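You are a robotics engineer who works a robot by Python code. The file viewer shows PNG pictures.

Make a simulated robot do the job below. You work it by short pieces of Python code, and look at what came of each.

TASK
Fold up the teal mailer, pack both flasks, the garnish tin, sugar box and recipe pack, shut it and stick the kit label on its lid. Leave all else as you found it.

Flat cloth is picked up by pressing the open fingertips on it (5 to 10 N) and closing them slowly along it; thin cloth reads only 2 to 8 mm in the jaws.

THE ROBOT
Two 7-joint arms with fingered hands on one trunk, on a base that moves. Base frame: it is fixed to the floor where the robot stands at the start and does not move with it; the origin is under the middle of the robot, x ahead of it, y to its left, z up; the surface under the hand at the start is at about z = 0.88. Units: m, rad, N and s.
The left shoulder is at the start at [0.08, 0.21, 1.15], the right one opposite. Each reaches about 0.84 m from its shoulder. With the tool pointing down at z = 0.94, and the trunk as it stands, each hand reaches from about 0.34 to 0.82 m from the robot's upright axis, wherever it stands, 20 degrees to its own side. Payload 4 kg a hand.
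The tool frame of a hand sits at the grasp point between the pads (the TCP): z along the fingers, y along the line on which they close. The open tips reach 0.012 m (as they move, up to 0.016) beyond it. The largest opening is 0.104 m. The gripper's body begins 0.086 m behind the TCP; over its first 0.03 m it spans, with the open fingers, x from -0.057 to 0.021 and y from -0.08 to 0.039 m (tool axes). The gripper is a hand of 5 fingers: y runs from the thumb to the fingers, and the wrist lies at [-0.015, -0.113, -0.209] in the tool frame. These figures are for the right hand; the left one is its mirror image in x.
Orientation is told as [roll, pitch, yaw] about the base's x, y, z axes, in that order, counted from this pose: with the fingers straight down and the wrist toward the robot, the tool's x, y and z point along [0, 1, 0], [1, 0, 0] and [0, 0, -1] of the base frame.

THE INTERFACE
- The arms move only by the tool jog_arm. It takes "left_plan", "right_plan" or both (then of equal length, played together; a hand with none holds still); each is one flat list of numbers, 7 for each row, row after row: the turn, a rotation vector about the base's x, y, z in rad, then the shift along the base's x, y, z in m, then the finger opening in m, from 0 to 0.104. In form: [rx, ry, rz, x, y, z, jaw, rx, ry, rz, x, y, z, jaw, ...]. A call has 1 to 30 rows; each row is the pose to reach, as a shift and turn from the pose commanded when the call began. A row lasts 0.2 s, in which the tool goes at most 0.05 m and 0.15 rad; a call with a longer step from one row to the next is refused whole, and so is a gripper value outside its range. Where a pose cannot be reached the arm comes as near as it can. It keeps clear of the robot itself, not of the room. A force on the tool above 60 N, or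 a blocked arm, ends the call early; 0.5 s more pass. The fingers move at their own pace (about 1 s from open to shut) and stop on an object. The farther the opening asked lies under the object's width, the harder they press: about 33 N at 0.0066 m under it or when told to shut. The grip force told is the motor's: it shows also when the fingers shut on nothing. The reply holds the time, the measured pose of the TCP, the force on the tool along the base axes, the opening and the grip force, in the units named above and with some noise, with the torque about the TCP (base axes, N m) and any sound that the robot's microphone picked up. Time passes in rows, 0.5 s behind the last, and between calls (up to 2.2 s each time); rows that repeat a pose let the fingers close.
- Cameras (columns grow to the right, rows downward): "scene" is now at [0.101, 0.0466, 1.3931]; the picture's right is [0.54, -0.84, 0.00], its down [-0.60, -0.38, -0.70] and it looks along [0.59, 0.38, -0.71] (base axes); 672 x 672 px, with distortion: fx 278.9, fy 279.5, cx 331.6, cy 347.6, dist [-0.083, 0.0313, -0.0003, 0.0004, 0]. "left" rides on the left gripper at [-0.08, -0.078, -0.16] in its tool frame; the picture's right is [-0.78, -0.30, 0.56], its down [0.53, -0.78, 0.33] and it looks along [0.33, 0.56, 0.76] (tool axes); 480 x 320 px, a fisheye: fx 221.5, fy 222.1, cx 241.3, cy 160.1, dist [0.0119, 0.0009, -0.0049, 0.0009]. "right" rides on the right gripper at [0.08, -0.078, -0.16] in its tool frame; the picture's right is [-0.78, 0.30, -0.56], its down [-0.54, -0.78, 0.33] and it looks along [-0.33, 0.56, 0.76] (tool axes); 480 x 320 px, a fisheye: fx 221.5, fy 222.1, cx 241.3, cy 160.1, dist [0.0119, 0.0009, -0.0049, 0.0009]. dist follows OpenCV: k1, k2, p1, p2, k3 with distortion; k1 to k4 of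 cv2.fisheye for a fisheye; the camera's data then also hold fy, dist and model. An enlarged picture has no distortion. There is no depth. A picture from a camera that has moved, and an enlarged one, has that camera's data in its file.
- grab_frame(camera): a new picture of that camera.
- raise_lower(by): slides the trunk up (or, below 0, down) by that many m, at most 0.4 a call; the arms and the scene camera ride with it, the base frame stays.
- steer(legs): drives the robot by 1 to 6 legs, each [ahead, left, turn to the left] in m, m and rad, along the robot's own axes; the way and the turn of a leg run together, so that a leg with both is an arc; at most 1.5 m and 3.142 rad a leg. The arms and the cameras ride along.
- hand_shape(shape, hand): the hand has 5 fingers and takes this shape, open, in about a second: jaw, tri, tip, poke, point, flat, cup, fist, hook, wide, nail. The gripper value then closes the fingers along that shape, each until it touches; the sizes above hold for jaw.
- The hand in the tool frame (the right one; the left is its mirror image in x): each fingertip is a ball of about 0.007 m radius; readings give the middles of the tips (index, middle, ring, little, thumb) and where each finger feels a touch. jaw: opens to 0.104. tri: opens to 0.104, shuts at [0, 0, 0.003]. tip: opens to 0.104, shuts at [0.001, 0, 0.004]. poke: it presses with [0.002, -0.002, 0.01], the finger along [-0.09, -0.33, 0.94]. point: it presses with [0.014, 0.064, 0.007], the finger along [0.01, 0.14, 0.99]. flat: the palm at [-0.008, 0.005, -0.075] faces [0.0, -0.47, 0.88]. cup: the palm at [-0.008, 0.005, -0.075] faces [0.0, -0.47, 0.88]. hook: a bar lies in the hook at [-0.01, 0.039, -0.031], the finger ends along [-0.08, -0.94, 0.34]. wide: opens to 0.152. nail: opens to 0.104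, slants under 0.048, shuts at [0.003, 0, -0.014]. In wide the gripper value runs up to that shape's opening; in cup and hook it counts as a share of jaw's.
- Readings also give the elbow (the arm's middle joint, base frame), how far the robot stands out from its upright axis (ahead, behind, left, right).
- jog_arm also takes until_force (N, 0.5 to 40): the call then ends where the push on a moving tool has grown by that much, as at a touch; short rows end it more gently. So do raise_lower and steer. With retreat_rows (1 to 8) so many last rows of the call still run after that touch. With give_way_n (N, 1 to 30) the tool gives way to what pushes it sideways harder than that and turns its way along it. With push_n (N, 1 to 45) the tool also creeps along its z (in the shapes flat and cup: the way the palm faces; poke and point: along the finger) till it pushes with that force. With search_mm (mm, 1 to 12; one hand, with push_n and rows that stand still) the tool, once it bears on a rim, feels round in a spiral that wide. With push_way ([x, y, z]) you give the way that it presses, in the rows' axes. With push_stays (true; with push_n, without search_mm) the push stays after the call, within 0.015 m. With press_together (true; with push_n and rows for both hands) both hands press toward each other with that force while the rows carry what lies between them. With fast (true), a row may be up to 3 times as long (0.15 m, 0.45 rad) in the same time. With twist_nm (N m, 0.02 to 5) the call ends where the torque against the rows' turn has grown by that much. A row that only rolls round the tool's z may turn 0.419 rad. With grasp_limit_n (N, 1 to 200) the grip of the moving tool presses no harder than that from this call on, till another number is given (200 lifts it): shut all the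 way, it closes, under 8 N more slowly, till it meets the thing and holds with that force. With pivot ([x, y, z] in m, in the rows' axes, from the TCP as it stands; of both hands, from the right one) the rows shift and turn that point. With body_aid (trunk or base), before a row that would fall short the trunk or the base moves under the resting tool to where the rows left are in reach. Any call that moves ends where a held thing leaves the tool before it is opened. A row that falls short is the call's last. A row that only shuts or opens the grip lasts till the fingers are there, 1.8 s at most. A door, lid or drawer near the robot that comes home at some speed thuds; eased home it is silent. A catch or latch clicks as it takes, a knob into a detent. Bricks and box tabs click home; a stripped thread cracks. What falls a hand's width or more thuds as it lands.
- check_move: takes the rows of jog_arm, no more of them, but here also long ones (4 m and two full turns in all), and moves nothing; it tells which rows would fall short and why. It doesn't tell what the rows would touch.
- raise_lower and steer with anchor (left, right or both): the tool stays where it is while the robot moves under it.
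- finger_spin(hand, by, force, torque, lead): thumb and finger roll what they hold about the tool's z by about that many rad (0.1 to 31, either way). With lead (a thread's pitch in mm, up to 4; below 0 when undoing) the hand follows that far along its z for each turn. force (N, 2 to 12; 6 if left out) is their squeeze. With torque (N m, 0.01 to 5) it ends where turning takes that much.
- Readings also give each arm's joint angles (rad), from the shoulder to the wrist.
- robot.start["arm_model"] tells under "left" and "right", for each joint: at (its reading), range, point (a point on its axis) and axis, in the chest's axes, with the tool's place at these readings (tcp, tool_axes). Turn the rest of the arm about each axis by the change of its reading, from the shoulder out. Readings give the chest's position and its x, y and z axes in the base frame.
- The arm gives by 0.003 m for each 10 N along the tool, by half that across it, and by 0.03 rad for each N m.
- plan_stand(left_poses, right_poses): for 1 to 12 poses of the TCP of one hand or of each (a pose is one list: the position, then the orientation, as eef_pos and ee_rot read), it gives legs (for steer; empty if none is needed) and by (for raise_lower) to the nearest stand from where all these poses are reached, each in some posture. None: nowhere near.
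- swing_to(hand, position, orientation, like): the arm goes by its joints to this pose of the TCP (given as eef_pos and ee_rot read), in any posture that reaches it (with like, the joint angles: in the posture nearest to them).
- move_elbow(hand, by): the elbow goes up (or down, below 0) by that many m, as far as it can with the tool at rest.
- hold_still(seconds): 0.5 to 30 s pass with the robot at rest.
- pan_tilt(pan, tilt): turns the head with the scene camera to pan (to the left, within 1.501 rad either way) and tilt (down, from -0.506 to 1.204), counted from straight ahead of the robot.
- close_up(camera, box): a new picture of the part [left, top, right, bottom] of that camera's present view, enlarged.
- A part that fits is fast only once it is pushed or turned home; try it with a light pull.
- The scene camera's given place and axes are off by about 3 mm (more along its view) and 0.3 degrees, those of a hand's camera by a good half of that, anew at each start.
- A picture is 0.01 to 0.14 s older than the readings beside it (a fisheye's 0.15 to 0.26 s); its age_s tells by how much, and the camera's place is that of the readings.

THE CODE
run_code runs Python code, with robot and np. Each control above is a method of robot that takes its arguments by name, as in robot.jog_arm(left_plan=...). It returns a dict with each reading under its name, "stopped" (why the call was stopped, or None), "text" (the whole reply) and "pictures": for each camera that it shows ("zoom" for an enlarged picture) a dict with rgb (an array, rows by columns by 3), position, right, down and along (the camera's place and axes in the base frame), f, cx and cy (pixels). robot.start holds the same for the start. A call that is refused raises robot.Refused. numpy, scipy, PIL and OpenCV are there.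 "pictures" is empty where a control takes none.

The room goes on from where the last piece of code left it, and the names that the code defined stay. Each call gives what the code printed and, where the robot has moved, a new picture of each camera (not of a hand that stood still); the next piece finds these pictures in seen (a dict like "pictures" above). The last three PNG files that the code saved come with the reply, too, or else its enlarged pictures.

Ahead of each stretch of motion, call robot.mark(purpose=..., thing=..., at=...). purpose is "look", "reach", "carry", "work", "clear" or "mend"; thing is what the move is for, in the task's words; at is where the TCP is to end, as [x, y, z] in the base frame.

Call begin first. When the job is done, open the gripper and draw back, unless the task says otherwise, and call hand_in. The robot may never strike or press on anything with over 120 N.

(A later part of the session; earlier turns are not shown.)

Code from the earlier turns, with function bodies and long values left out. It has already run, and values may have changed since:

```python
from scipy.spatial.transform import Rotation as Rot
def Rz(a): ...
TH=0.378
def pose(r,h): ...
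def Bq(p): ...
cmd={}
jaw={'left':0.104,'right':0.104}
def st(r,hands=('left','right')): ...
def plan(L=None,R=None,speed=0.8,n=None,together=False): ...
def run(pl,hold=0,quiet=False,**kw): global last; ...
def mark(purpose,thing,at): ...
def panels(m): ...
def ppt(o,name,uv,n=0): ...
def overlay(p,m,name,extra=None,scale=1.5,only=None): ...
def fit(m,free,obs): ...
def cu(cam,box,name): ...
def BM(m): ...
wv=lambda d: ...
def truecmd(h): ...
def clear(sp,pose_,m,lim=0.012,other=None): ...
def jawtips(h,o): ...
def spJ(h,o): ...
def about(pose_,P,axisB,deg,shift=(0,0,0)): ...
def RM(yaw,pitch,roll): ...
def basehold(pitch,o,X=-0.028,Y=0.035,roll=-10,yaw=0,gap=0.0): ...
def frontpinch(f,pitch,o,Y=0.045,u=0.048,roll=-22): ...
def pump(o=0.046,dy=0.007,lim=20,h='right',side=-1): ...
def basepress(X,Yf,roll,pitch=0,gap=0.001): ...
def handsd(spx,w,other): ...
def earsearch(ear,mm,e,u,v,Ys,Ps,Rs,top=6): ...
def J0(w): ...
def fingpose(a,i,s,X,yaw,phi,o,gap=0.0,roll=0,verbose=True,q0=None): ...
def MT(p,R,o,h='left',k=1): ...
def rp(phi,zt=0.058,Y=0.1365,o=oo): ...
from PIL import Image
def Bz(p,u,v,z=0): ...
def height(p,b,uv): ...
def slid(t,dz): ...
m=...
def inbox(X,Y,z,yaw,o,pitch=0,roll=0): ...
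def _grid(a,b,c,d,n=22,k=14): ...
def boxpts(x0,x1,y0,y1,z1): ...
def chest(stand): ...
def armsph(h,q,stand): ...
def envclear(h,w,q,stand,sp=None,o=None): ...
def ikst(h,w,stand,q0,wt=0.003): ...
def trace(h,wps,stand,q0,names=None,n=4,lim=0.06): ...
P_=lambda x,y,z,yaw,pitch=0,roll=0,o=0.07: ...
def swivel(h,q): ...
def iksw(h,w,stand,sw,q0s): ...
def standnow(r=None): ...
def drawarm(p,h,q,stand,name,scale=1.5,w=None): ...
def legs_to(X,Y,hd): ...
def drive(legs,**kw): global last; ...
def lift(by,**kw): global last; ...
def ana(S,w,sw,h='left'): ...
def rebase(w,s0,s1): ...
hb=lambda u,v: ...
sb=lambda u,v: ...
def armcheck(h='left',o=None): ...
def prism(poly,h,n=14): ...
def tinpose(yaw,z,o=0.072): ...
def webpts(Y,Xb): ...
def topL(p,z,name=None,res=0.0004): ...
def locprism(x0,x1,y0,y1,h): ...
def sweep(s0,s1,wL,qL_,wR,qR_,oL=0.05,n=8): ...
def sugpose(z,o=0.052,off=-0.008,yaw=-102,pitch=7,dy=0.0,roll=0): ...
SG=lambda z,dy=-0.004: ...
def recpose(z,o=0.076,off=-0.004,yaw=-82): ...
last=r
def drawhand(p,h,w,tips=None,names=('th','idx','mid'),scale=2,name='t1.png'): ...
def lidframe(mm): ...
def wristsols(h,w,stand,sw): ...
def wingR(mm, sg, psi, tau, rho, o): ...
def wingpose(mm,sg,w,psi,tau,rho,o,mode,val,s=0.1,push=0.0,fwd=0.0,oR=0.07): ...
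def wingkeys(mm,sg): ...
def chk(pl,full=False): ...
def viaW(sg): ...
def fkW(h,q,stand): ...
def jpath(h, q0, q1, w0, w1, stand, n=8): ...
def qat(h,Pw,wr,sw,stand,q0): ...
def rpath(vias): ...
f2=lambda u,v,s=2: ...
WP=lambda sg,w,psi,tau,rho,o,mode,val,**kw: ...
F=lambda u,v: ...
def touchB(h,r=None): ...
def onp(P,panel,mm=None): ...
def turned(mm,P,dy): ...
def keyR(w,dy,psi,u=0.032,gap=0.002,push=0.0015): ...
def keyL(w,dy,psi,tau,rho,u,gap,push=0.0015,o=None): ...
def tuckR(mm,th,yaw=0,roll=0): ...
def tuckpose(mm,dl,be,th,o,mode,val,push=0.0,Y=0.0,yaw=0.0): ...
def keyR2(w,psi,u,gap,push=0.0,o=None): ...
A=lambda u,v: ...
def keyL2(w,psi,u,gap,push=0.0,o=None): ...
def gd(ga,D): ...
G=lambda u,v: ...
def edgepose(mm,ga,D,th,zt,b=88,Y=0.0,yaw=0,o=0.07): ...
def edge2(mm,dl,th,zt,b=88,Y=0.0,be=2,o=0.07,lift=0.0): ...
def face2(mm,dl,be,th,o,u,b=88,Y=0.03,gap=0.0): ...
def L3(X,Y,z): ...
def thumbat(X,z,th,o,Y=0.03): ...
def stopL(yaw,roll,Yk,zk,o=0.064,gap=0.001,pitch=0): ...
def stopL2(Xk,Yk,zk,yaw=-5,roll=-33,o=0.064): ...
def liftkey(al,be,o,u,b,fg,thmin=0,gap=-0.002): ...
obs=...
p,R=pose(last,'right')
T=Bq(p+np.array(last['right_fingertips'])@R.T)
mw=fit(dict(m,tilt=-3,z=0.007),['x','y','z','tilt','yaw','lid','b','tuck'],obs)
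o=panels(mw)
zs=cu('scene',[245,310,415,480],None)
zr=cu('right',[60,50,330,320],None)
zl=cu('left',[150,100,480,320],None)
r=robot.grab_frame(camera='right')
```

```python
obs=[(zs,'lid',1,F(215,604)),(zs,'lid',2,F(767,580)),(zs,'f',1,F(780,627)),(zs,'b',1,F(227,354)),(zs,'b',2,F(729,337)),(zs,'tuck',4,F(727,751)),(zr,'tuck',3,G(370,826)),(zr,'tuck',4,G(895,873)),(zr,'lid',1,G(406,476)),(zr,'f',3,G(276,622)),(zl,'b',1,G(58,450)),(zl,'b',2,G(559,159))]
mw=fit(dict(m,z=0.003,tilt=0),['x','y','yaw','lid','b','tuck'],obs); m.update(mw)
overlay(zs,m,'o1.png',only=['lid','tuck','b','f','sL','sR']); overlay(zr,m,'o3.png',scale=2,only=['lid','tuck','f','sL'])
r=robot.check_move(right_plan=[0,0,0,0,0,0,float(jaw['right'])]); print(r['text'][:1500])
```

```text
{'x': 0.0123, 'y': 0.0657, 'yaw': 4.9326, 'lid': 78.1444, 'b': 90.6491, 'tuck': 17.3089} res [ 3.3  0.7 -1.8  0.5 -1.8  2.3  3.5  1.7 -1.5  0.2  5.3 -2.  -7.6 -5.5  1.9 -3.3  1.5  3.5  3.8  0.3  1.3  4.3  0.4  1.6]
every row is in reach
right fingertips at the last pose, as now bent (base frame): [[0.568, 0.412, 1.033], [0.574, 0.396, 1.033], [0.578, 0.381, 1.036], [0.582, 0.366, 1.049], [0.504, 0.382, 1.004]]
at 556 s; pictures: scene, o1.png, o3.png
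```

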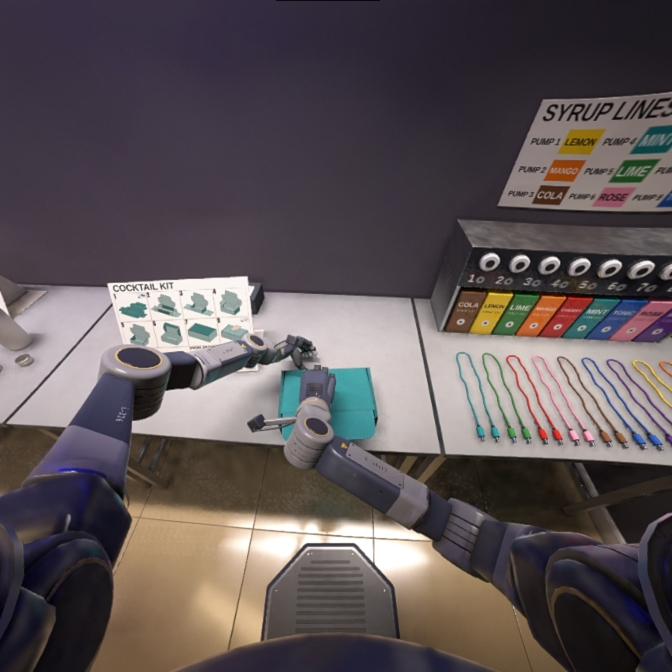

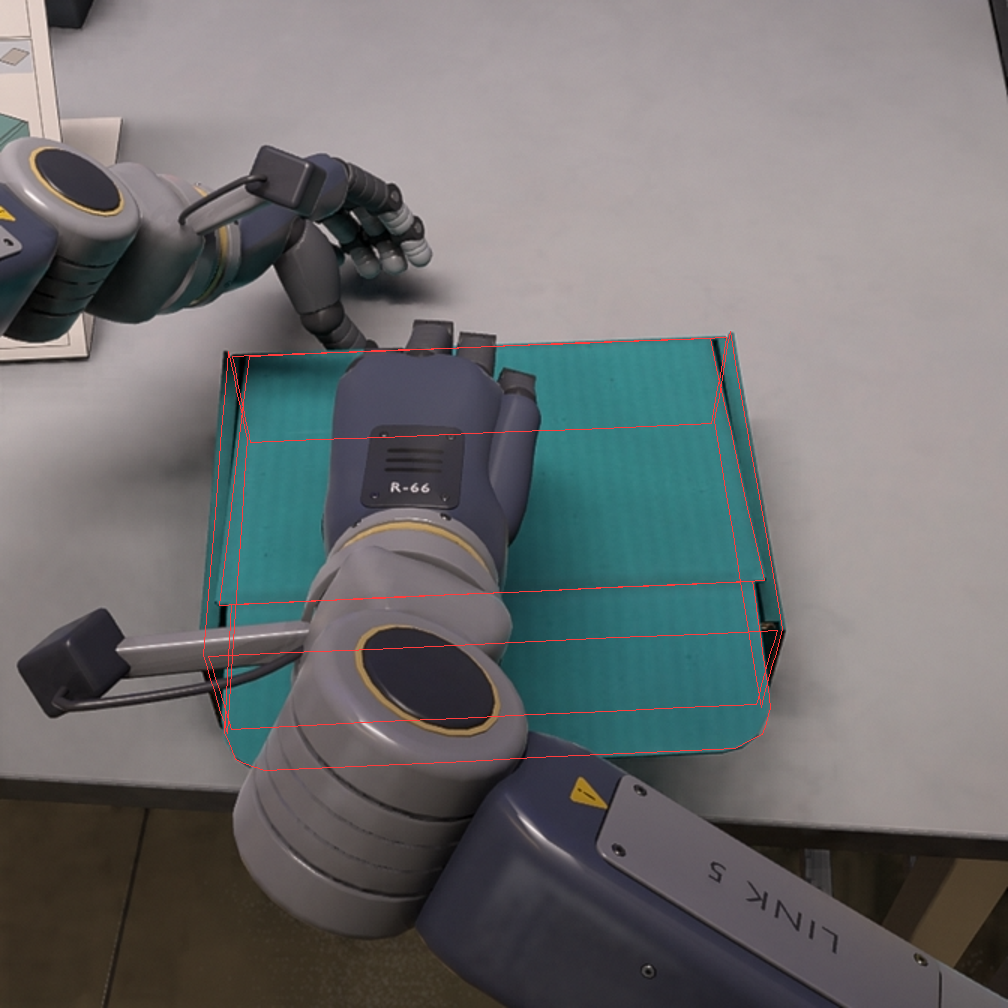

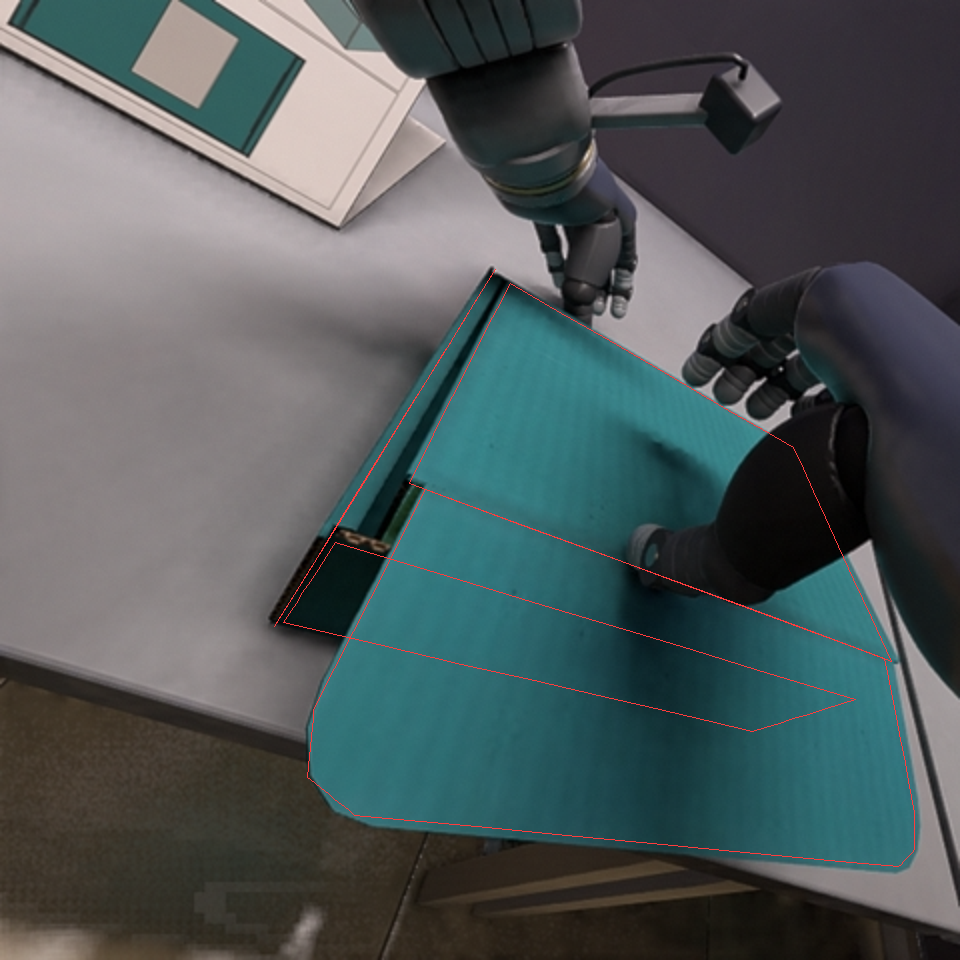

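```python
o_=jaw['right']; print(o_)
Tn=Bq(cmd['right'][0]+jawtips('right',o_)@cmd['right'][1].T); print(onp(Tn[4],'tuck').round(4),onp(Tn[4],'lid').round(4))
kn=Bq(cmd['left'][0]+cmd['left'][1]@(jawtips('left',0.064)[4]+np.array([0,-0.0135,-0.019]))); print('stop',onp(kn,'b').round(4))
Q=[face2(m,81,17,23,o_,0.015,b=90.6,Y=0.042,gap=-0.001),face2(m,84,17,24,o_,0.04,b=90.6,Y=0.055,gap=-0.001),face2(m,87,17,26,o_,0.055,b=90.6,Y=0.06,gap=-0.001)]
for wp,mm in Q: print(Bq(wp[0]).round(4),clear(spJ('right',wp[2]),wp[:2],mm,other=(spJ('left',0.064),cmd['left'])))
mark('mend','tuck flap of the teal mailer',Q[-1][0][0])
r=run(plan(R=[q[0] for q in Q],n=6)); st(r,('left',)); mt=Q[-1][1]
print({k:onp(v,'tuck',mt).round(4) for k,v in touchB('right').items()},last['right_fingertips'])
zs=cu('scene',[245,310,415,480],None); overlay(zs,mt,'o1.png',only=['lid','tuck','b','f','sL','sR'])
zr=cu('right',[60,50,330,320],None); overlay(zr,mt,'o3.png',scale=2,only=['lid','tuck','f','sL'])
```

```text
0.056
[-0.0047  0.0393 -0.0129] [ 0.1574  0.0393 -0.0137]
stop [ 0.0549  0.0648 -0.0085]
[-0.0508  0.1024  0.1294] lid:thT 10 tuck:thT -1
[-0.0781  0.1131  0.1161] tuck:thT -2
[-0.0942  0.1167  0.1032] tuck:thT -1
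right B [-0.0941  0.1174  0.1031] roll,-pitch,yaw [ -0.1 -25.8   4.8] F [-0.1  0.1  1.3] T [-0.02  0.02  0.  ] open 0.0567 grip 0.0 q [-0.03  0.09 -1.08  1.61 -0.93 -1.16  1.25]
  > right_touch: [-, -, -, -, [0.0043, -0.0409, 0.0128]]
  > right joints allow a turn about the tool's z of: [2.269, -4.887]
left B [0.1459 0.1227 0.0435] roll,-pitch,yaw [-32.8   0.1  -5.3] F [ 0.2 -0.3 -0.1] T [-0.02 -0.    0.02] open 0.0628 grip 0.0 q [ 0.26  1.18 -2.12  0.58 -0.2   0.33  2.58]
  > right_touch: [-, -, -, -, [0.0043, -0.0409, 0.0128]]
  > right joints allow a turn about the tool's z of: [2.269, -4.887]
{'th': array([0.0575, 0.065 , 0.0026])} [[0.0064, 0.0348, 0.0034], [-0.0111, 0.0345, 0.004], [-0.0261, 0.035, 0.0], [-0.042, 0.0381, -0.0113], [0.0001, -0.0367, 0.0028]]
at 558 s; pictures: scene, right, o1.png, o3.png
```

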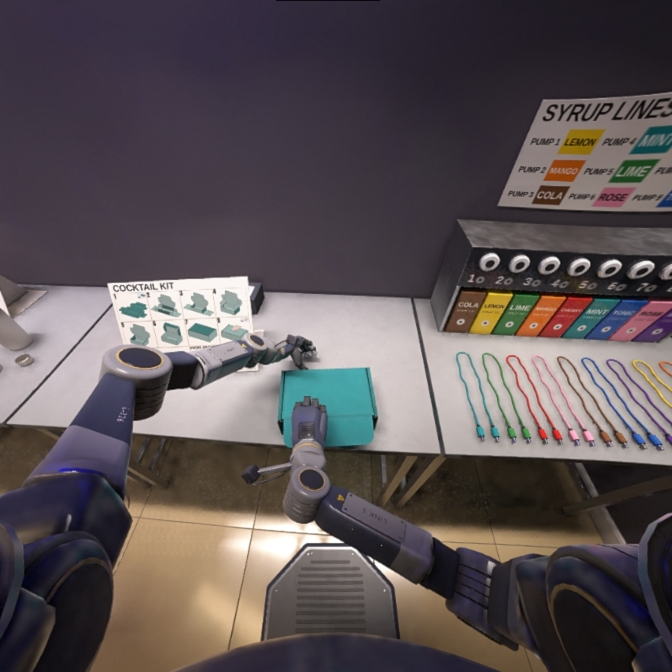

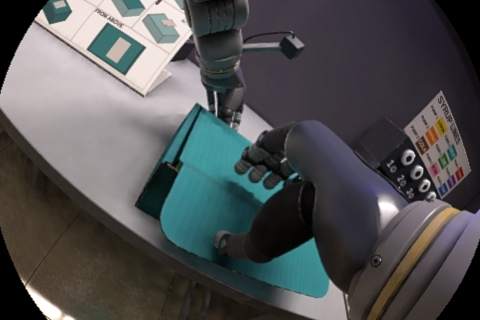

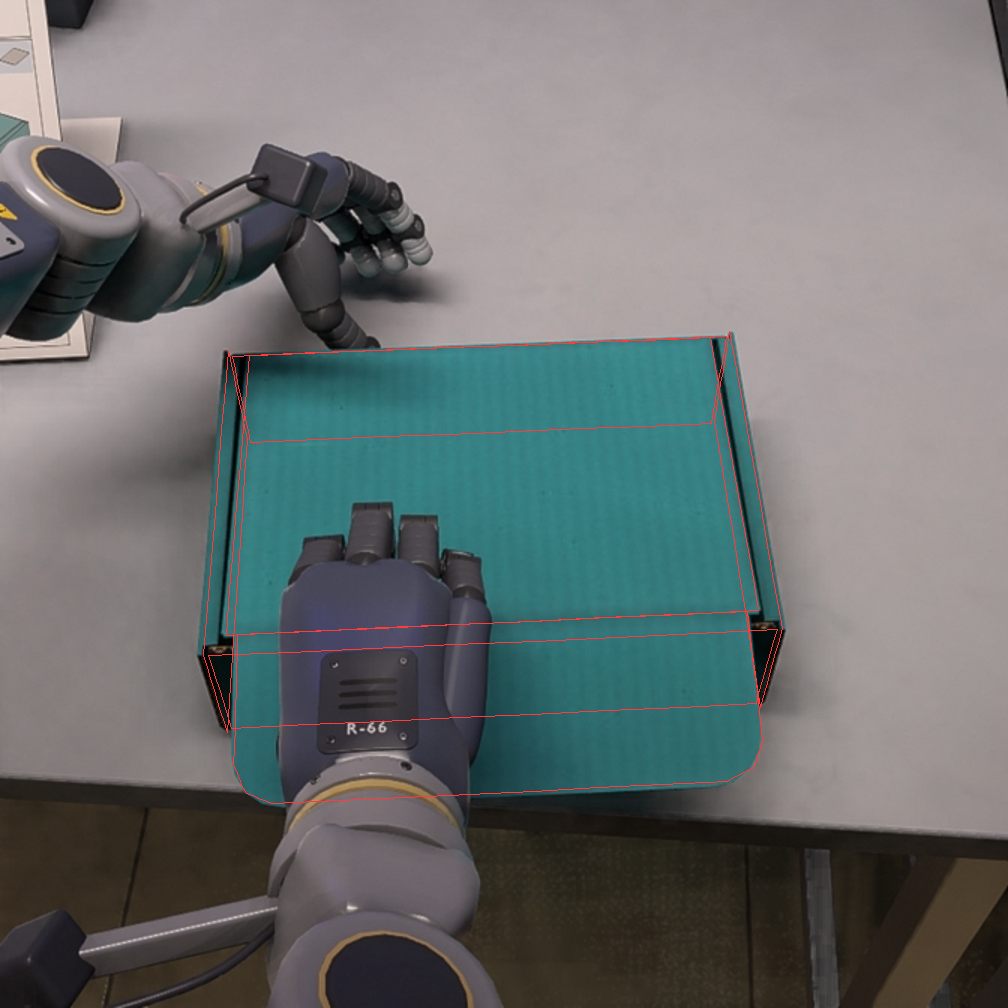

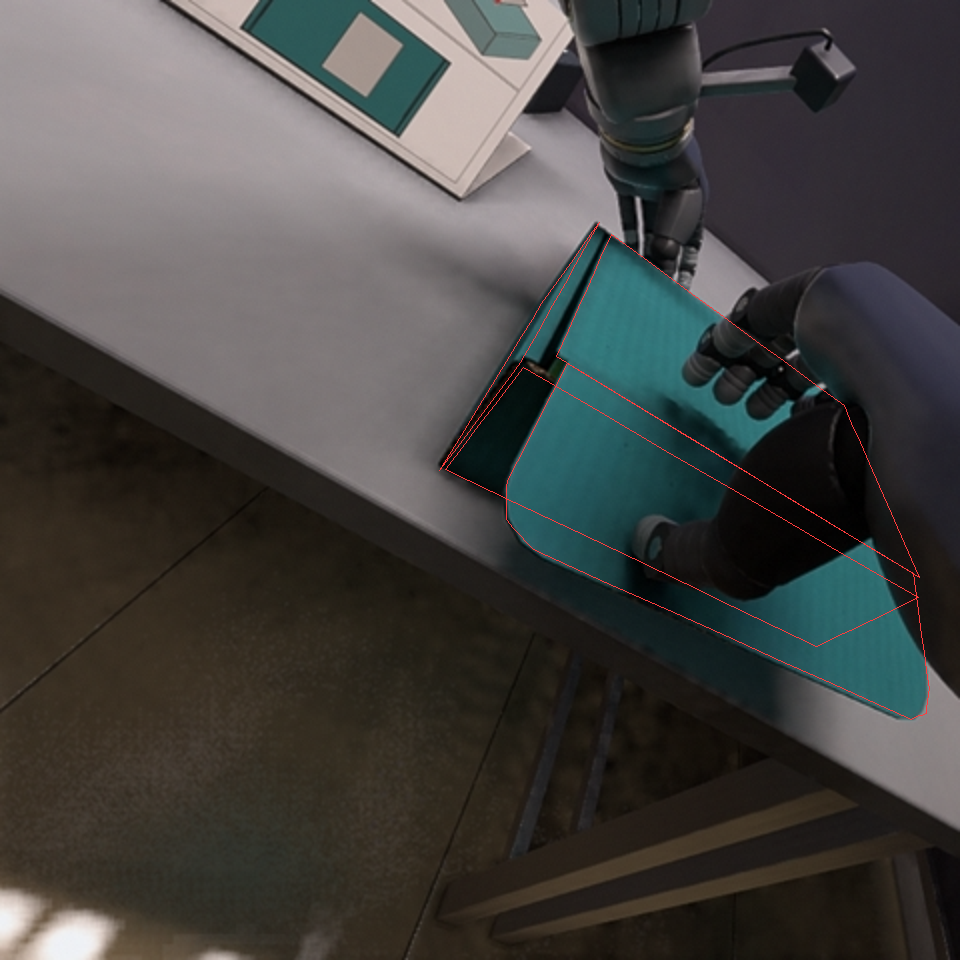

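```python
m.update(lid=mt['lid'],tuck=17); Yt=0.06
def liftkey(al,be,u,b,fg,push,thmin=0,o=0.056):
    for th in np.arange(thmin,75,0.5):
        wp,mm=face2(m,90-al,be,th,o,u,b=b,gap=-push,Y=Yt); T=Bq(wp[0]+jawtips('right',o)@wp[1].T)
        if -onp(T[1],'lid',mm)[2]-0.0085>=fg: break
    return wp,mm,th
FK=[liftkey(0.8,26,0.055,91,0.008,0.001,30),liftkey(1.2,45,0.054,91.5,0.007,0.006),liftkey(2.5,62,0.053,91.5,0.006,0.009),liftkey(4.5,72,0.052,91.5,0.006,0.009)]
for wp,mm,th in FK:
    T=Bq(wp[0]+jawtips('right',wp[2])@wp[1].T); print(th,Bq(wp[0]).round(4),'thumb',T[4].round(4),clear(spJ('right',wp[2]),wp[:2],mm,other=(spJ('left',0.064),cmd['left'])))
pl=plan(R=[k[0] for k in FK],n=11)
pL,RL_=cmd['left']; pl['left']=[(pL+wv([-0.007,0,0])*min((i+1)/4,1),RL_,0.064) for i in range(len(pl['right']))]
print(chk(pl))
mark('work','tuck flap of the teal mailer',FK[-1][0][0])
r=run(pl,hold=1); mt=FK[-1][1]
print({k:onp(v,'tuck',mt).round(4) for k,v in touchB('right').items()},last['right_fingertips'])
zs=cu('scene',[245,310,415,480],None); overlay(zs,mt,'o1.png',only=['lid','tuck','b','f','sL','sR'])
zr=cu('right',[80,50,350,320],None); overlay(zr,mt,'o3.png',scale=2,only=['lid','tuck','f','sL'])
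```

```text
30.0 [-0.0943  0.1167  0.0886] thumb [-0.1241  0.1141  0.0685] lid:midT 9 tuck:thT -2
46.5 [-0.0899  0.1171  0.0782] thumb [-0.1128  0.1151  0.0504] lid:midT 6 tuck:thT -6
58.5 [-0.0821  0.1178  0.0754] thumb [-0.0987  0.1163  0.0435] lid:midT 5 tuck:thT -7
61.0 [-0.0762  0.1183  0.0792] thumb [-0.0914  0.117   0.0465] f:thT 7 lid:midT 5 tuck:thT -7
every row is in reach
!! short right [-0.0762  0.1183  0.0792] [-0.0852  0.1206  0.0813]
right B [-0.0852  0.1206  0.0813] roll,-pitch,yaw [  0.5 -59.6   5. ] F [-17.7  -2.9   9.5] T [-0.12  0.93  0.03] open 0.0588 grip 0.1 q [-0.13  0.11 -1.16  1.08 -1.74 -1.27  2.08]
left B [0.1463 0.126  0.048 ] roll,-pitch,yaw [-32.8   0.1  -5. ] F [14.2 -0.   2.1] T [ 0.04  0.34 -0.17] open 0.0654 grip 0.1 q [ 0.28  1.19 -2.13  0.6  -0.2   0.33  2.59]
  > left_touch: [-, -, -, -, [-0.0008, -0.0518, -0.016]]
  > right_touch: [-, -, -, -, [0.0022, -0.0436, 0.0115]]
  > left joints allow a turn about the tool's z of: [0.524, -0.175]
  > right joints allow a turn about the tool's z of: [1.222, -1.745]
{'th': array([ 0.0621,  0.0654, -0.0023])} [[0.0064, 0.0348, 0.0034], [-0.0111, 0.0345, 0.004], [-0.0261, 0.035, 0.0], [-0.042, 0.0381, -0.0113], [-0.0014, -0.0394, 0.0032]]
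at 561 s; pictures: scene, right, left, o1.png, o3.png
```

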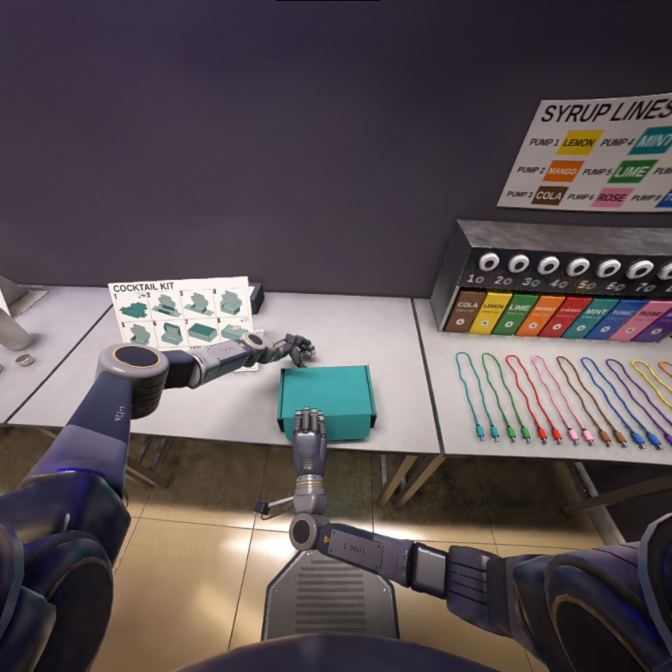

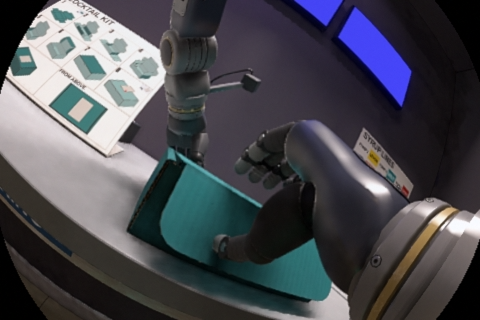

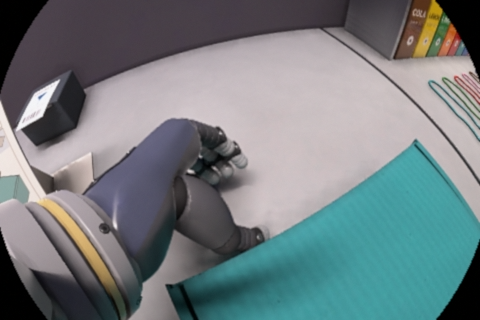

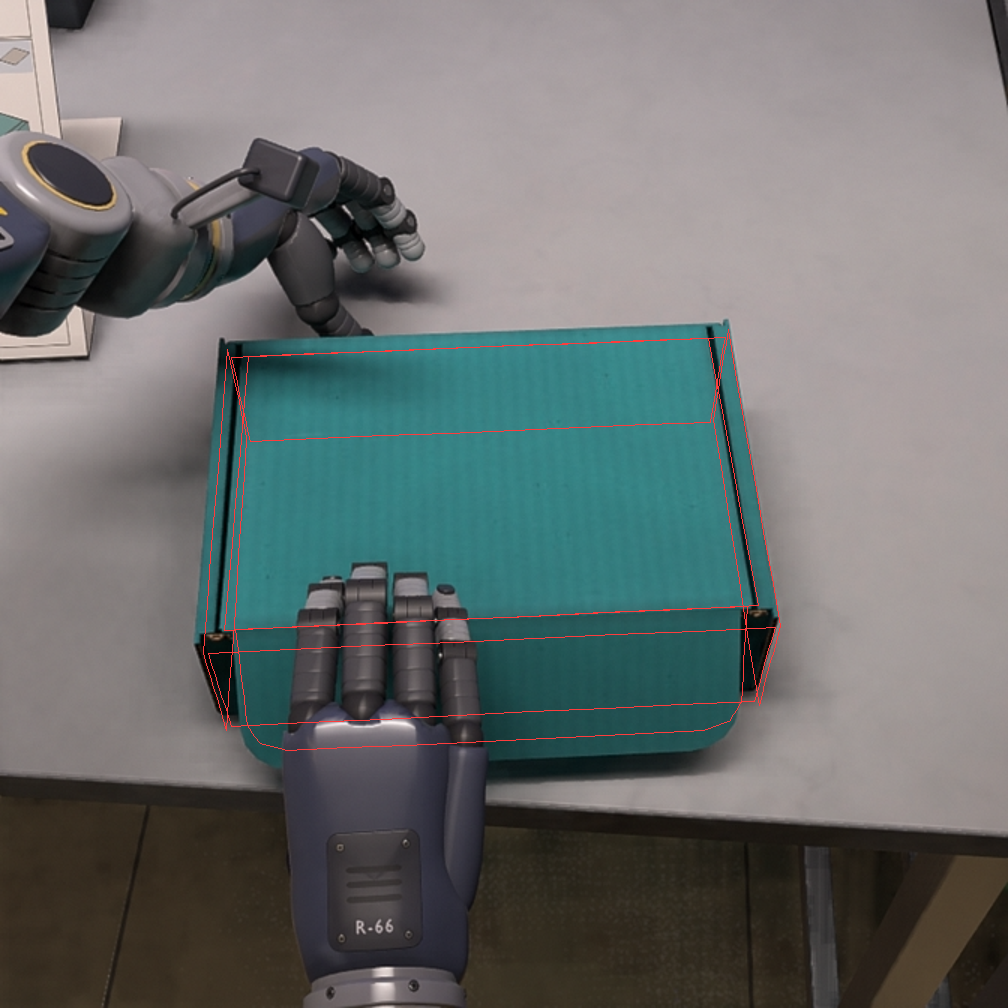

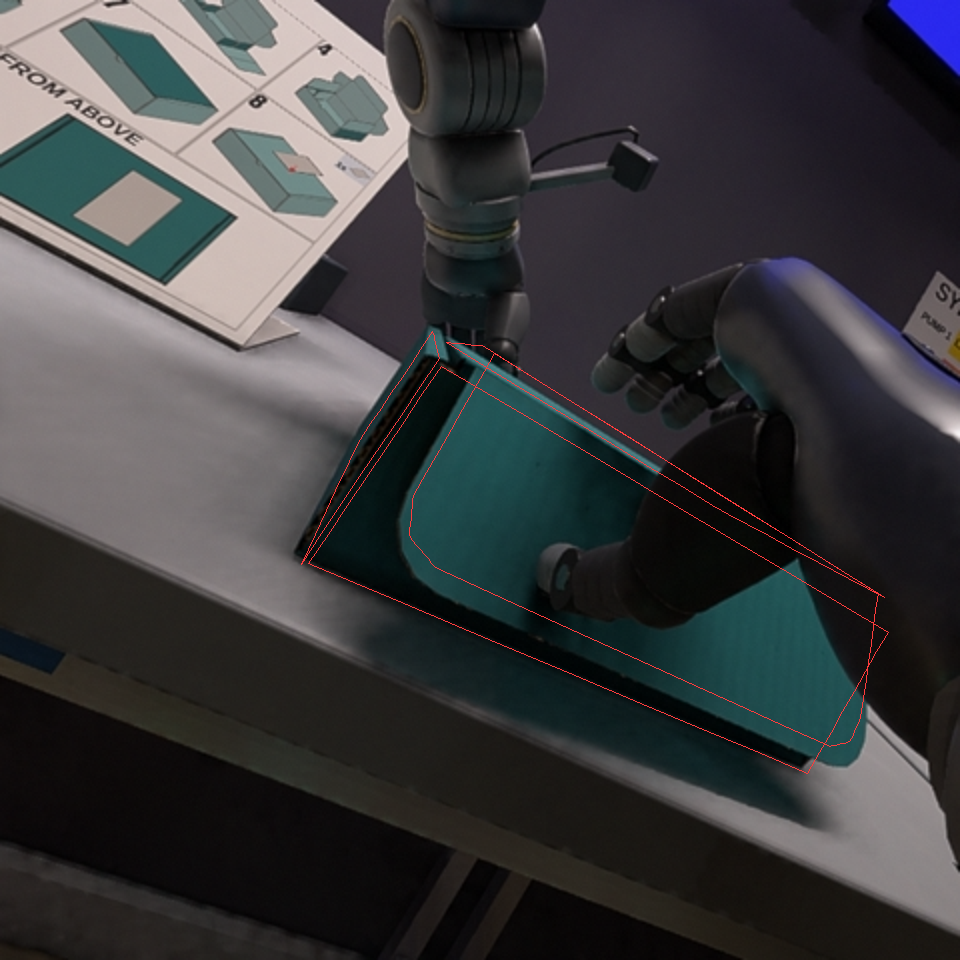

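```python
truecmd('right')
zs=cu('scene',[245,310,415,480],None); Image.fromarray(zs['rgb']).resize((1008,1008),Image.BICUBIC).save('z1.png')
zr=cu('right',[80,50,350,320],None); Image.fromarray(zr['rgb']).resize((960,960),Image.BICUBIC).save('z2.png')
zz=cu('right',[140,130,210,200],None); Image.fromarray(np.clip((np.array(Image.fromarray(zz['rgb']).resize((960,960),Image.BICUBIC))/255.)**0.6*255,0,255).astype('uint8')).save('z3.png')
```

```text
right commanded [-0.0756  0.1186  0.0797] was [-0.0852  0.1206  0.0813]
at 561 s; pictures: scene, z1.png, z2.png, z3.png
```

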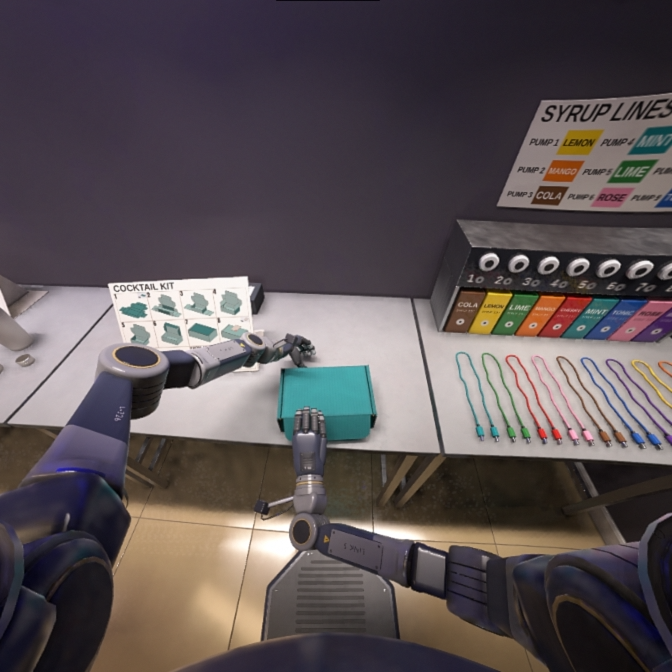

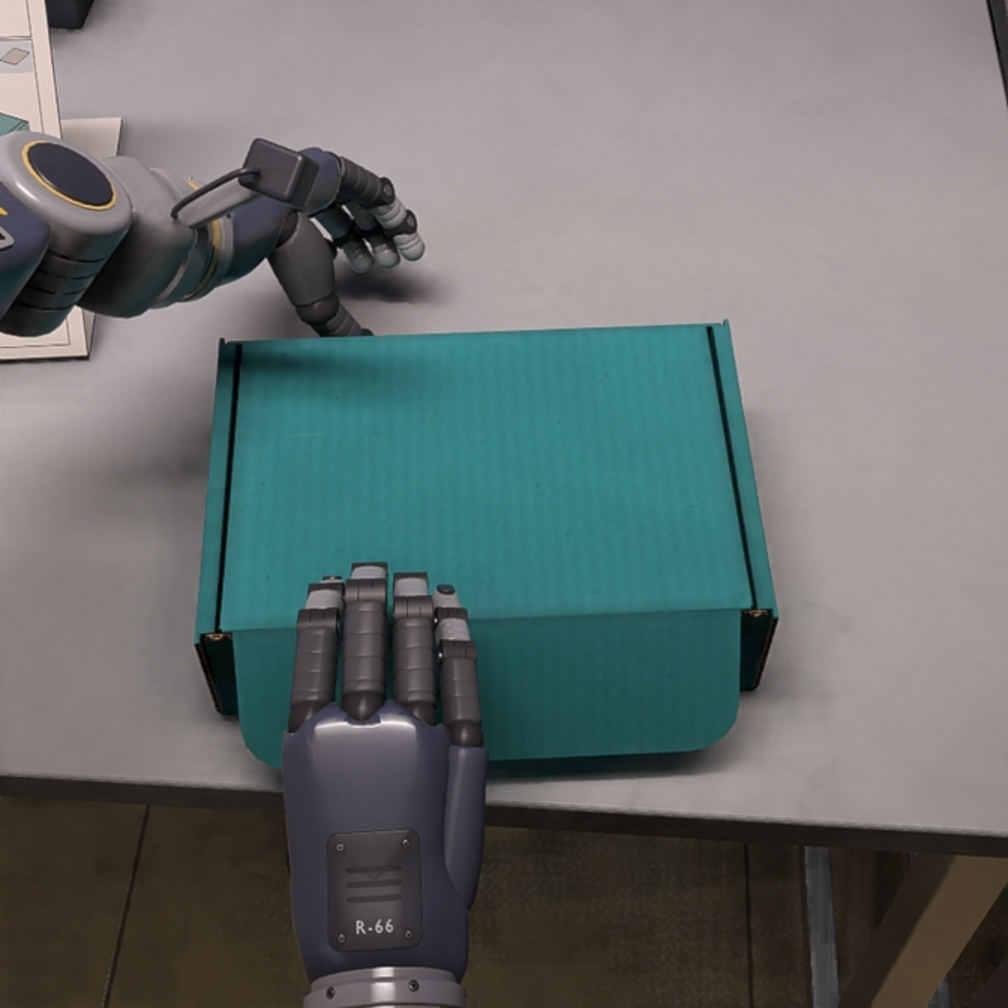

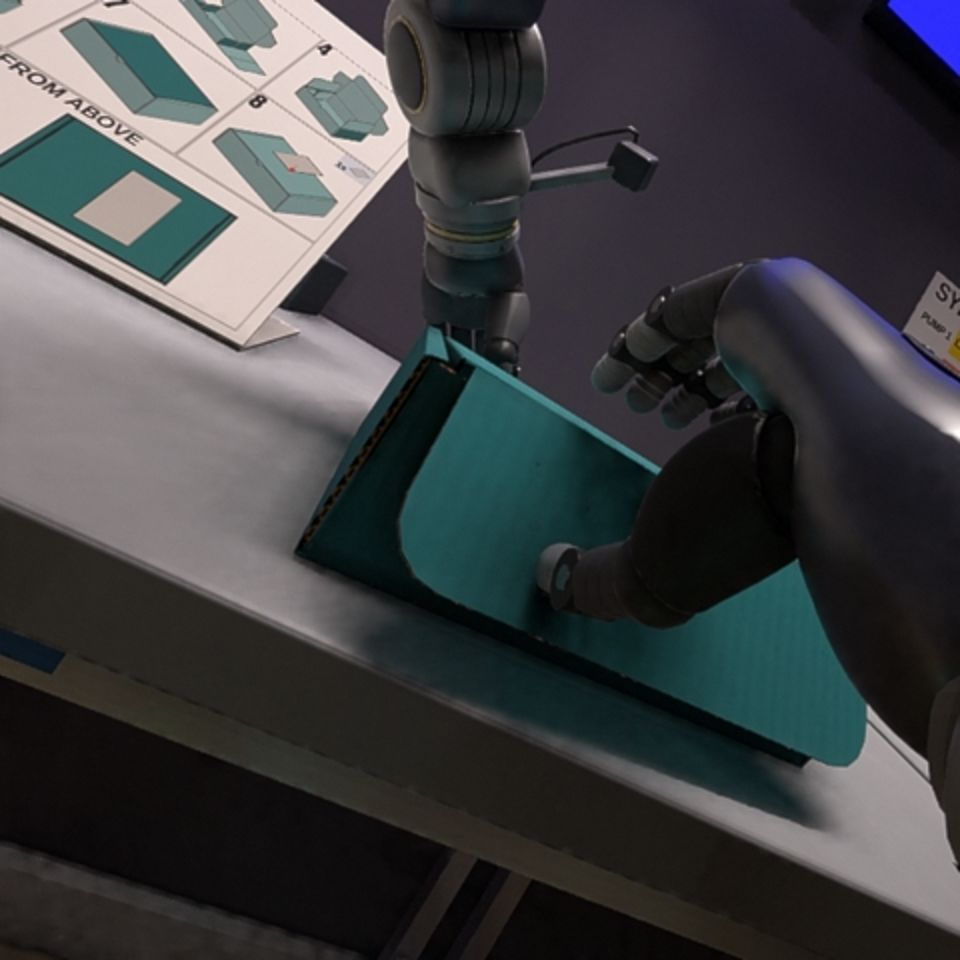

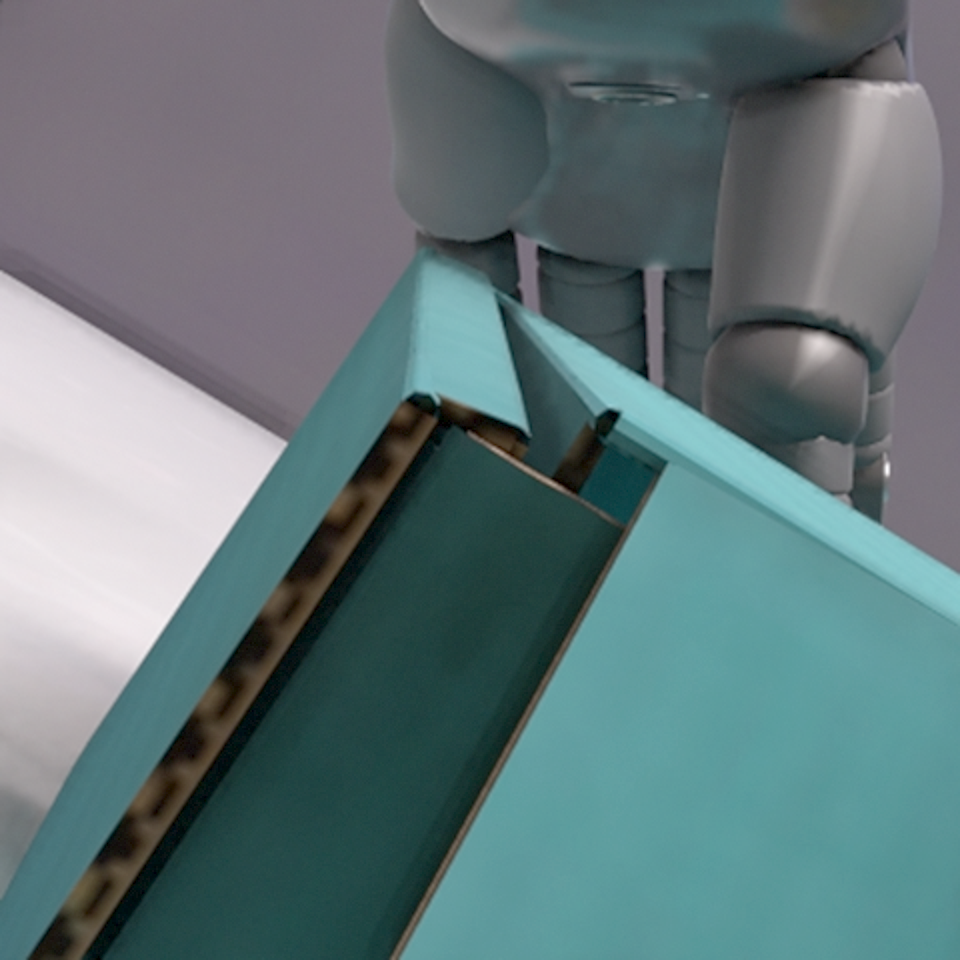

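```python
obs=[(zs,'lid',1,F(219,630)),(zs,'lid',2,F(753,607)),(zs,'f',1,F(773,613)),(zs,'f',2,F(201,638)),(zs,'b',1,F(224,343)),(zs,'b',2,F(724,324)),(zs,'tuck',4,F(697,750)),(zs,'tuck',3,F(278,768)),(zr,'tuck',3,G(440,597)),(zr,'tuck',4,G(828,765)),(zr,'f',3,G(300,552)),(zz,'lid',1,G(610,418)),(zz,'tuck',0,G(663,465)),(zz,'f',2,G(440,412))]
mw=fit(dict(m,tuck=55,lid=86,b=91),['x','y','yaw','lid','b','f','tuck'],obs); m.update(mw)
overlay(zz,m,'o1.png',scale=2,only=['lid','tuck','f','sL']); overlay(zr,m,'o3.png',scale=2,only=['lid','tuck','f','sL'])
p,R=pose(last,'right'); T=Bq(p+np.array(last['right_fingertips'])@R.T); Tc=Bq(cmd['right'][0]+jawtips('right',0.056)@cmd['right'][1].T)
print('thumb',onp(T[4],'tuck').round(4),T[4],'cmd',onp(Tc[4],'tuck').round(4),Tc[4],{k:onp(v,'tuck').round(4) for k,v in touchB('right').items()},'mid',onp(T[1],'lid').round(4))
o=panels(m); Mi=np.linalg.inv(BM(m)); lc=lambda P:(Mi@np.r_[P,1])[:3].round(4)
print('K',lc(ppt(o,'f',(0.078,0))),'crease',lc(o['tuck'][0][:3,3]),'hinge',lc(o['lid'][0][:3,3]),'K on tuck',onp(ppt(o,'f',(0.078,0)),'tuck').round(4))
```

```text
{'x': 0.0167, 'y': 0.0689, 'yaw': 4.9668, 'lid': 86.7485, 'b': 91.6564, 'f': 91.4473, 'tuck': 58.7457} res [ 1.4  0.6 -2.7 -0.3 -4.5 -1.3  1.7 -0.6  1.7  4.9 -3.6  4.6  1.3 -1.2  2.5  0.5 -8.1 -7.5  4.  -0.9  1.8  1.1 -4.5  1.4 -0.5 -3.6  5.7  4.4]
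thumb [ 0.0531  0.059  -0.0073] [-0.1021  0.1178  0.0457] cmd [0.0459 0.0575 0.0014] [-0.0908  0.1173  0.047 ] {'th': array([0.057 , 0.0627, 0.0012])} mid [ 0.1554  0.0493 -0.0227]
K [-0.079  0.     0.078] crease [-0.0792  0.      0.0834] hinge [0.0787 0.     0.079 ] K on tuck [0.0044 0.     0.0031]
at 561 s; pictures: o1.png, o3.png
```

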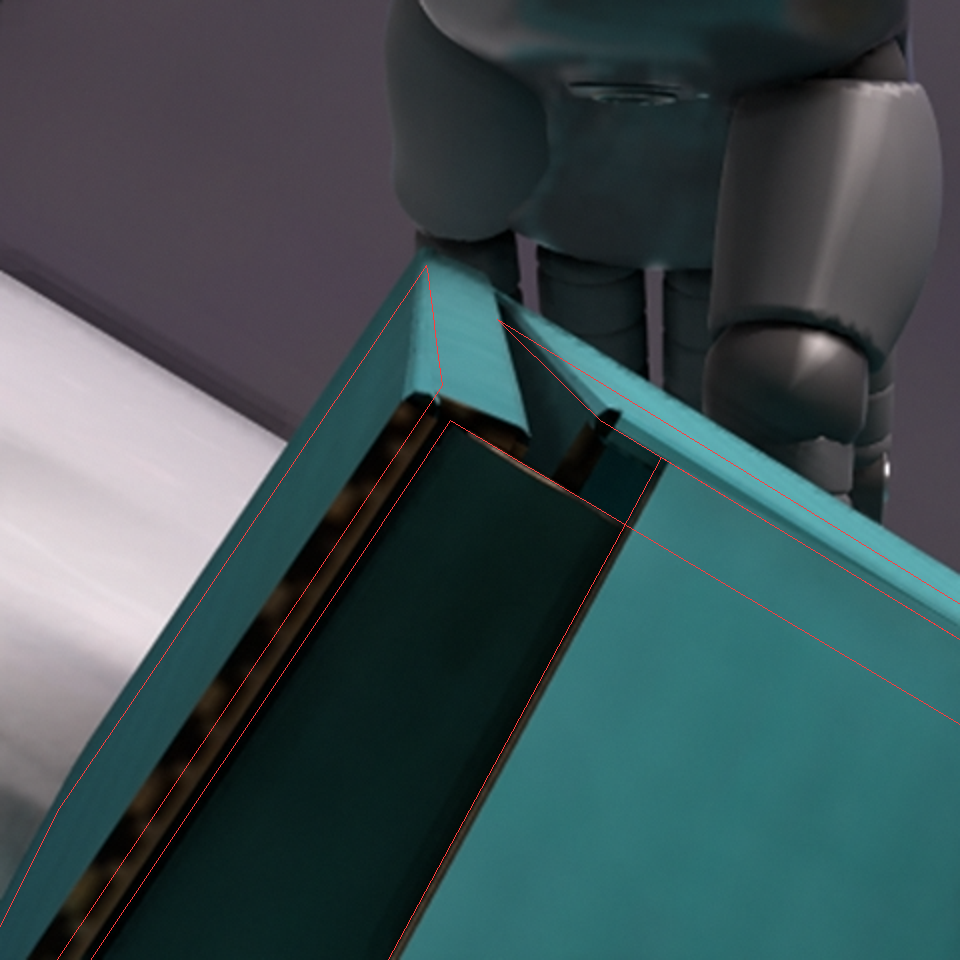

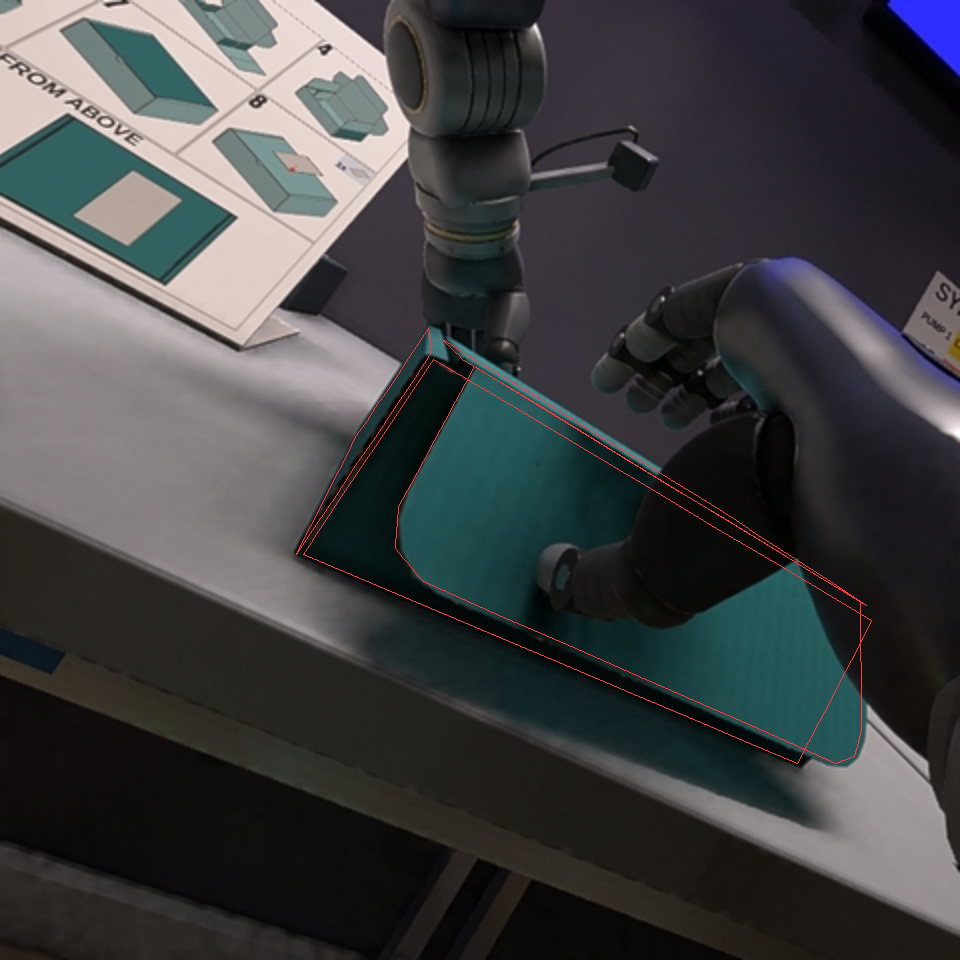

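```python
def byThumb(dX,dz,dth=0,base=None,o=0.056):
    p,R=(base or cmd['right'])[:2]; T=p+R@jawtips('right',o)[4]; c,s=np.cos(np.radians(m['yaw'])),np.sin(np.radians(m['yaw']))
    Rn=Rot.from_rotvec(-np.radians(dth)*wv([-s,c,0])).as_matrix()@R
    return (T+wv([dX*c,dX*s,dz])-Rn@jawtips('right',o)[4],Rn,o)
wR=[byThumb(-0.0115,0.003,-2),byThumb(-0.003,0.0145,-5)]
for w in wR: print(Bq(w[0]+w[1]@jawtips('right',0.056)[4]).round(4),Bq(w[0]+w[1]@jawtips('right',0.056)[1]).round(4),(Rz(-TH)@w[1])[:,2].round(2))
mark('work','tuck flap of the teal mailer',wR[-1][0])
r=run(plan(R=wR,n=7),hold=1); st(r,('left',)); mt=dict(m,x=0.0117,lid=82.5,tuck=75)
print({k:onp(v,'tuck',mt).round(4) for k,v in touchB('right').items()},last['right_fingertips'])
zs=cu('scene',[245,310,415,480],None); overlay(zs,mt,'o1.png',only=['lid','tuck','b','f','sL','sR'])
zr=cu('right',[80,50,350,320],None); overlay(zr,mt,'o3.png',scale=2,only=['lid','tuck','f','sL'])
```

```text
[-0.1023  0.1163  0.05  ] [-0.0636  0.1086  0.1101] [ 0.85  0.07 -0.52]
[-0.0938  0.117   0.0615] [-0.0521  0.1096  0.1195] [ 0.83  0.07 -0.56]
right B [-0.0811  0.1213  0.0917] roll,-pitch,yaw [  0.3 -54.9   5.3] F [-10.2  -0.9   3.9] T [0.03 0.51 0.  ] open 0.0559 grip 0.1 q [-0.05  0.04 -1.12  1.22 -1.73 -1.14  1.96]
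  > left_touch: [-, -, -, -, [-0.0001, -0.059, -0.0187]]
  > right_touch: [-, -, -, -, [0.0035, -0.0395, 0.012]]
  > right joints allow a turn about the tool's z of: [1.396, -1.745]
left B [0.1445 0.1265 0.0473] roll,-pitch,yaw [-32.8  -0.1  -5.3] F [10.2  2.1 -0.2] T [-0.01  0.16 -0.24] open 0.0685 grip 0.0 q [ 0.28  1.18 -2.13  0.6  -0.21  0.32  2.58]
  > left_touch: [-, -, -, -, [-0.0001, -0.059, -0.0187]]
  > right_touch: [-, -, -, -, [0.0035, -0.0395, 0.012]]
  > right joints allow a turn about the tool's z of: [1.396, -1.745]
{'th': array([ 0.0506,  0.0637, -0.0047])} [[0.0064, 0.0348, 0.0034], [-0.0111, 0.0345, 0.004], [-0.0261, 0.035, 0.0], [-0.042, 0.0381, -0.0113], [-0.0001, -0.0357, 0.0026]]
at 563 s; pictures: scene, right, left, o1.png, o3.png
```

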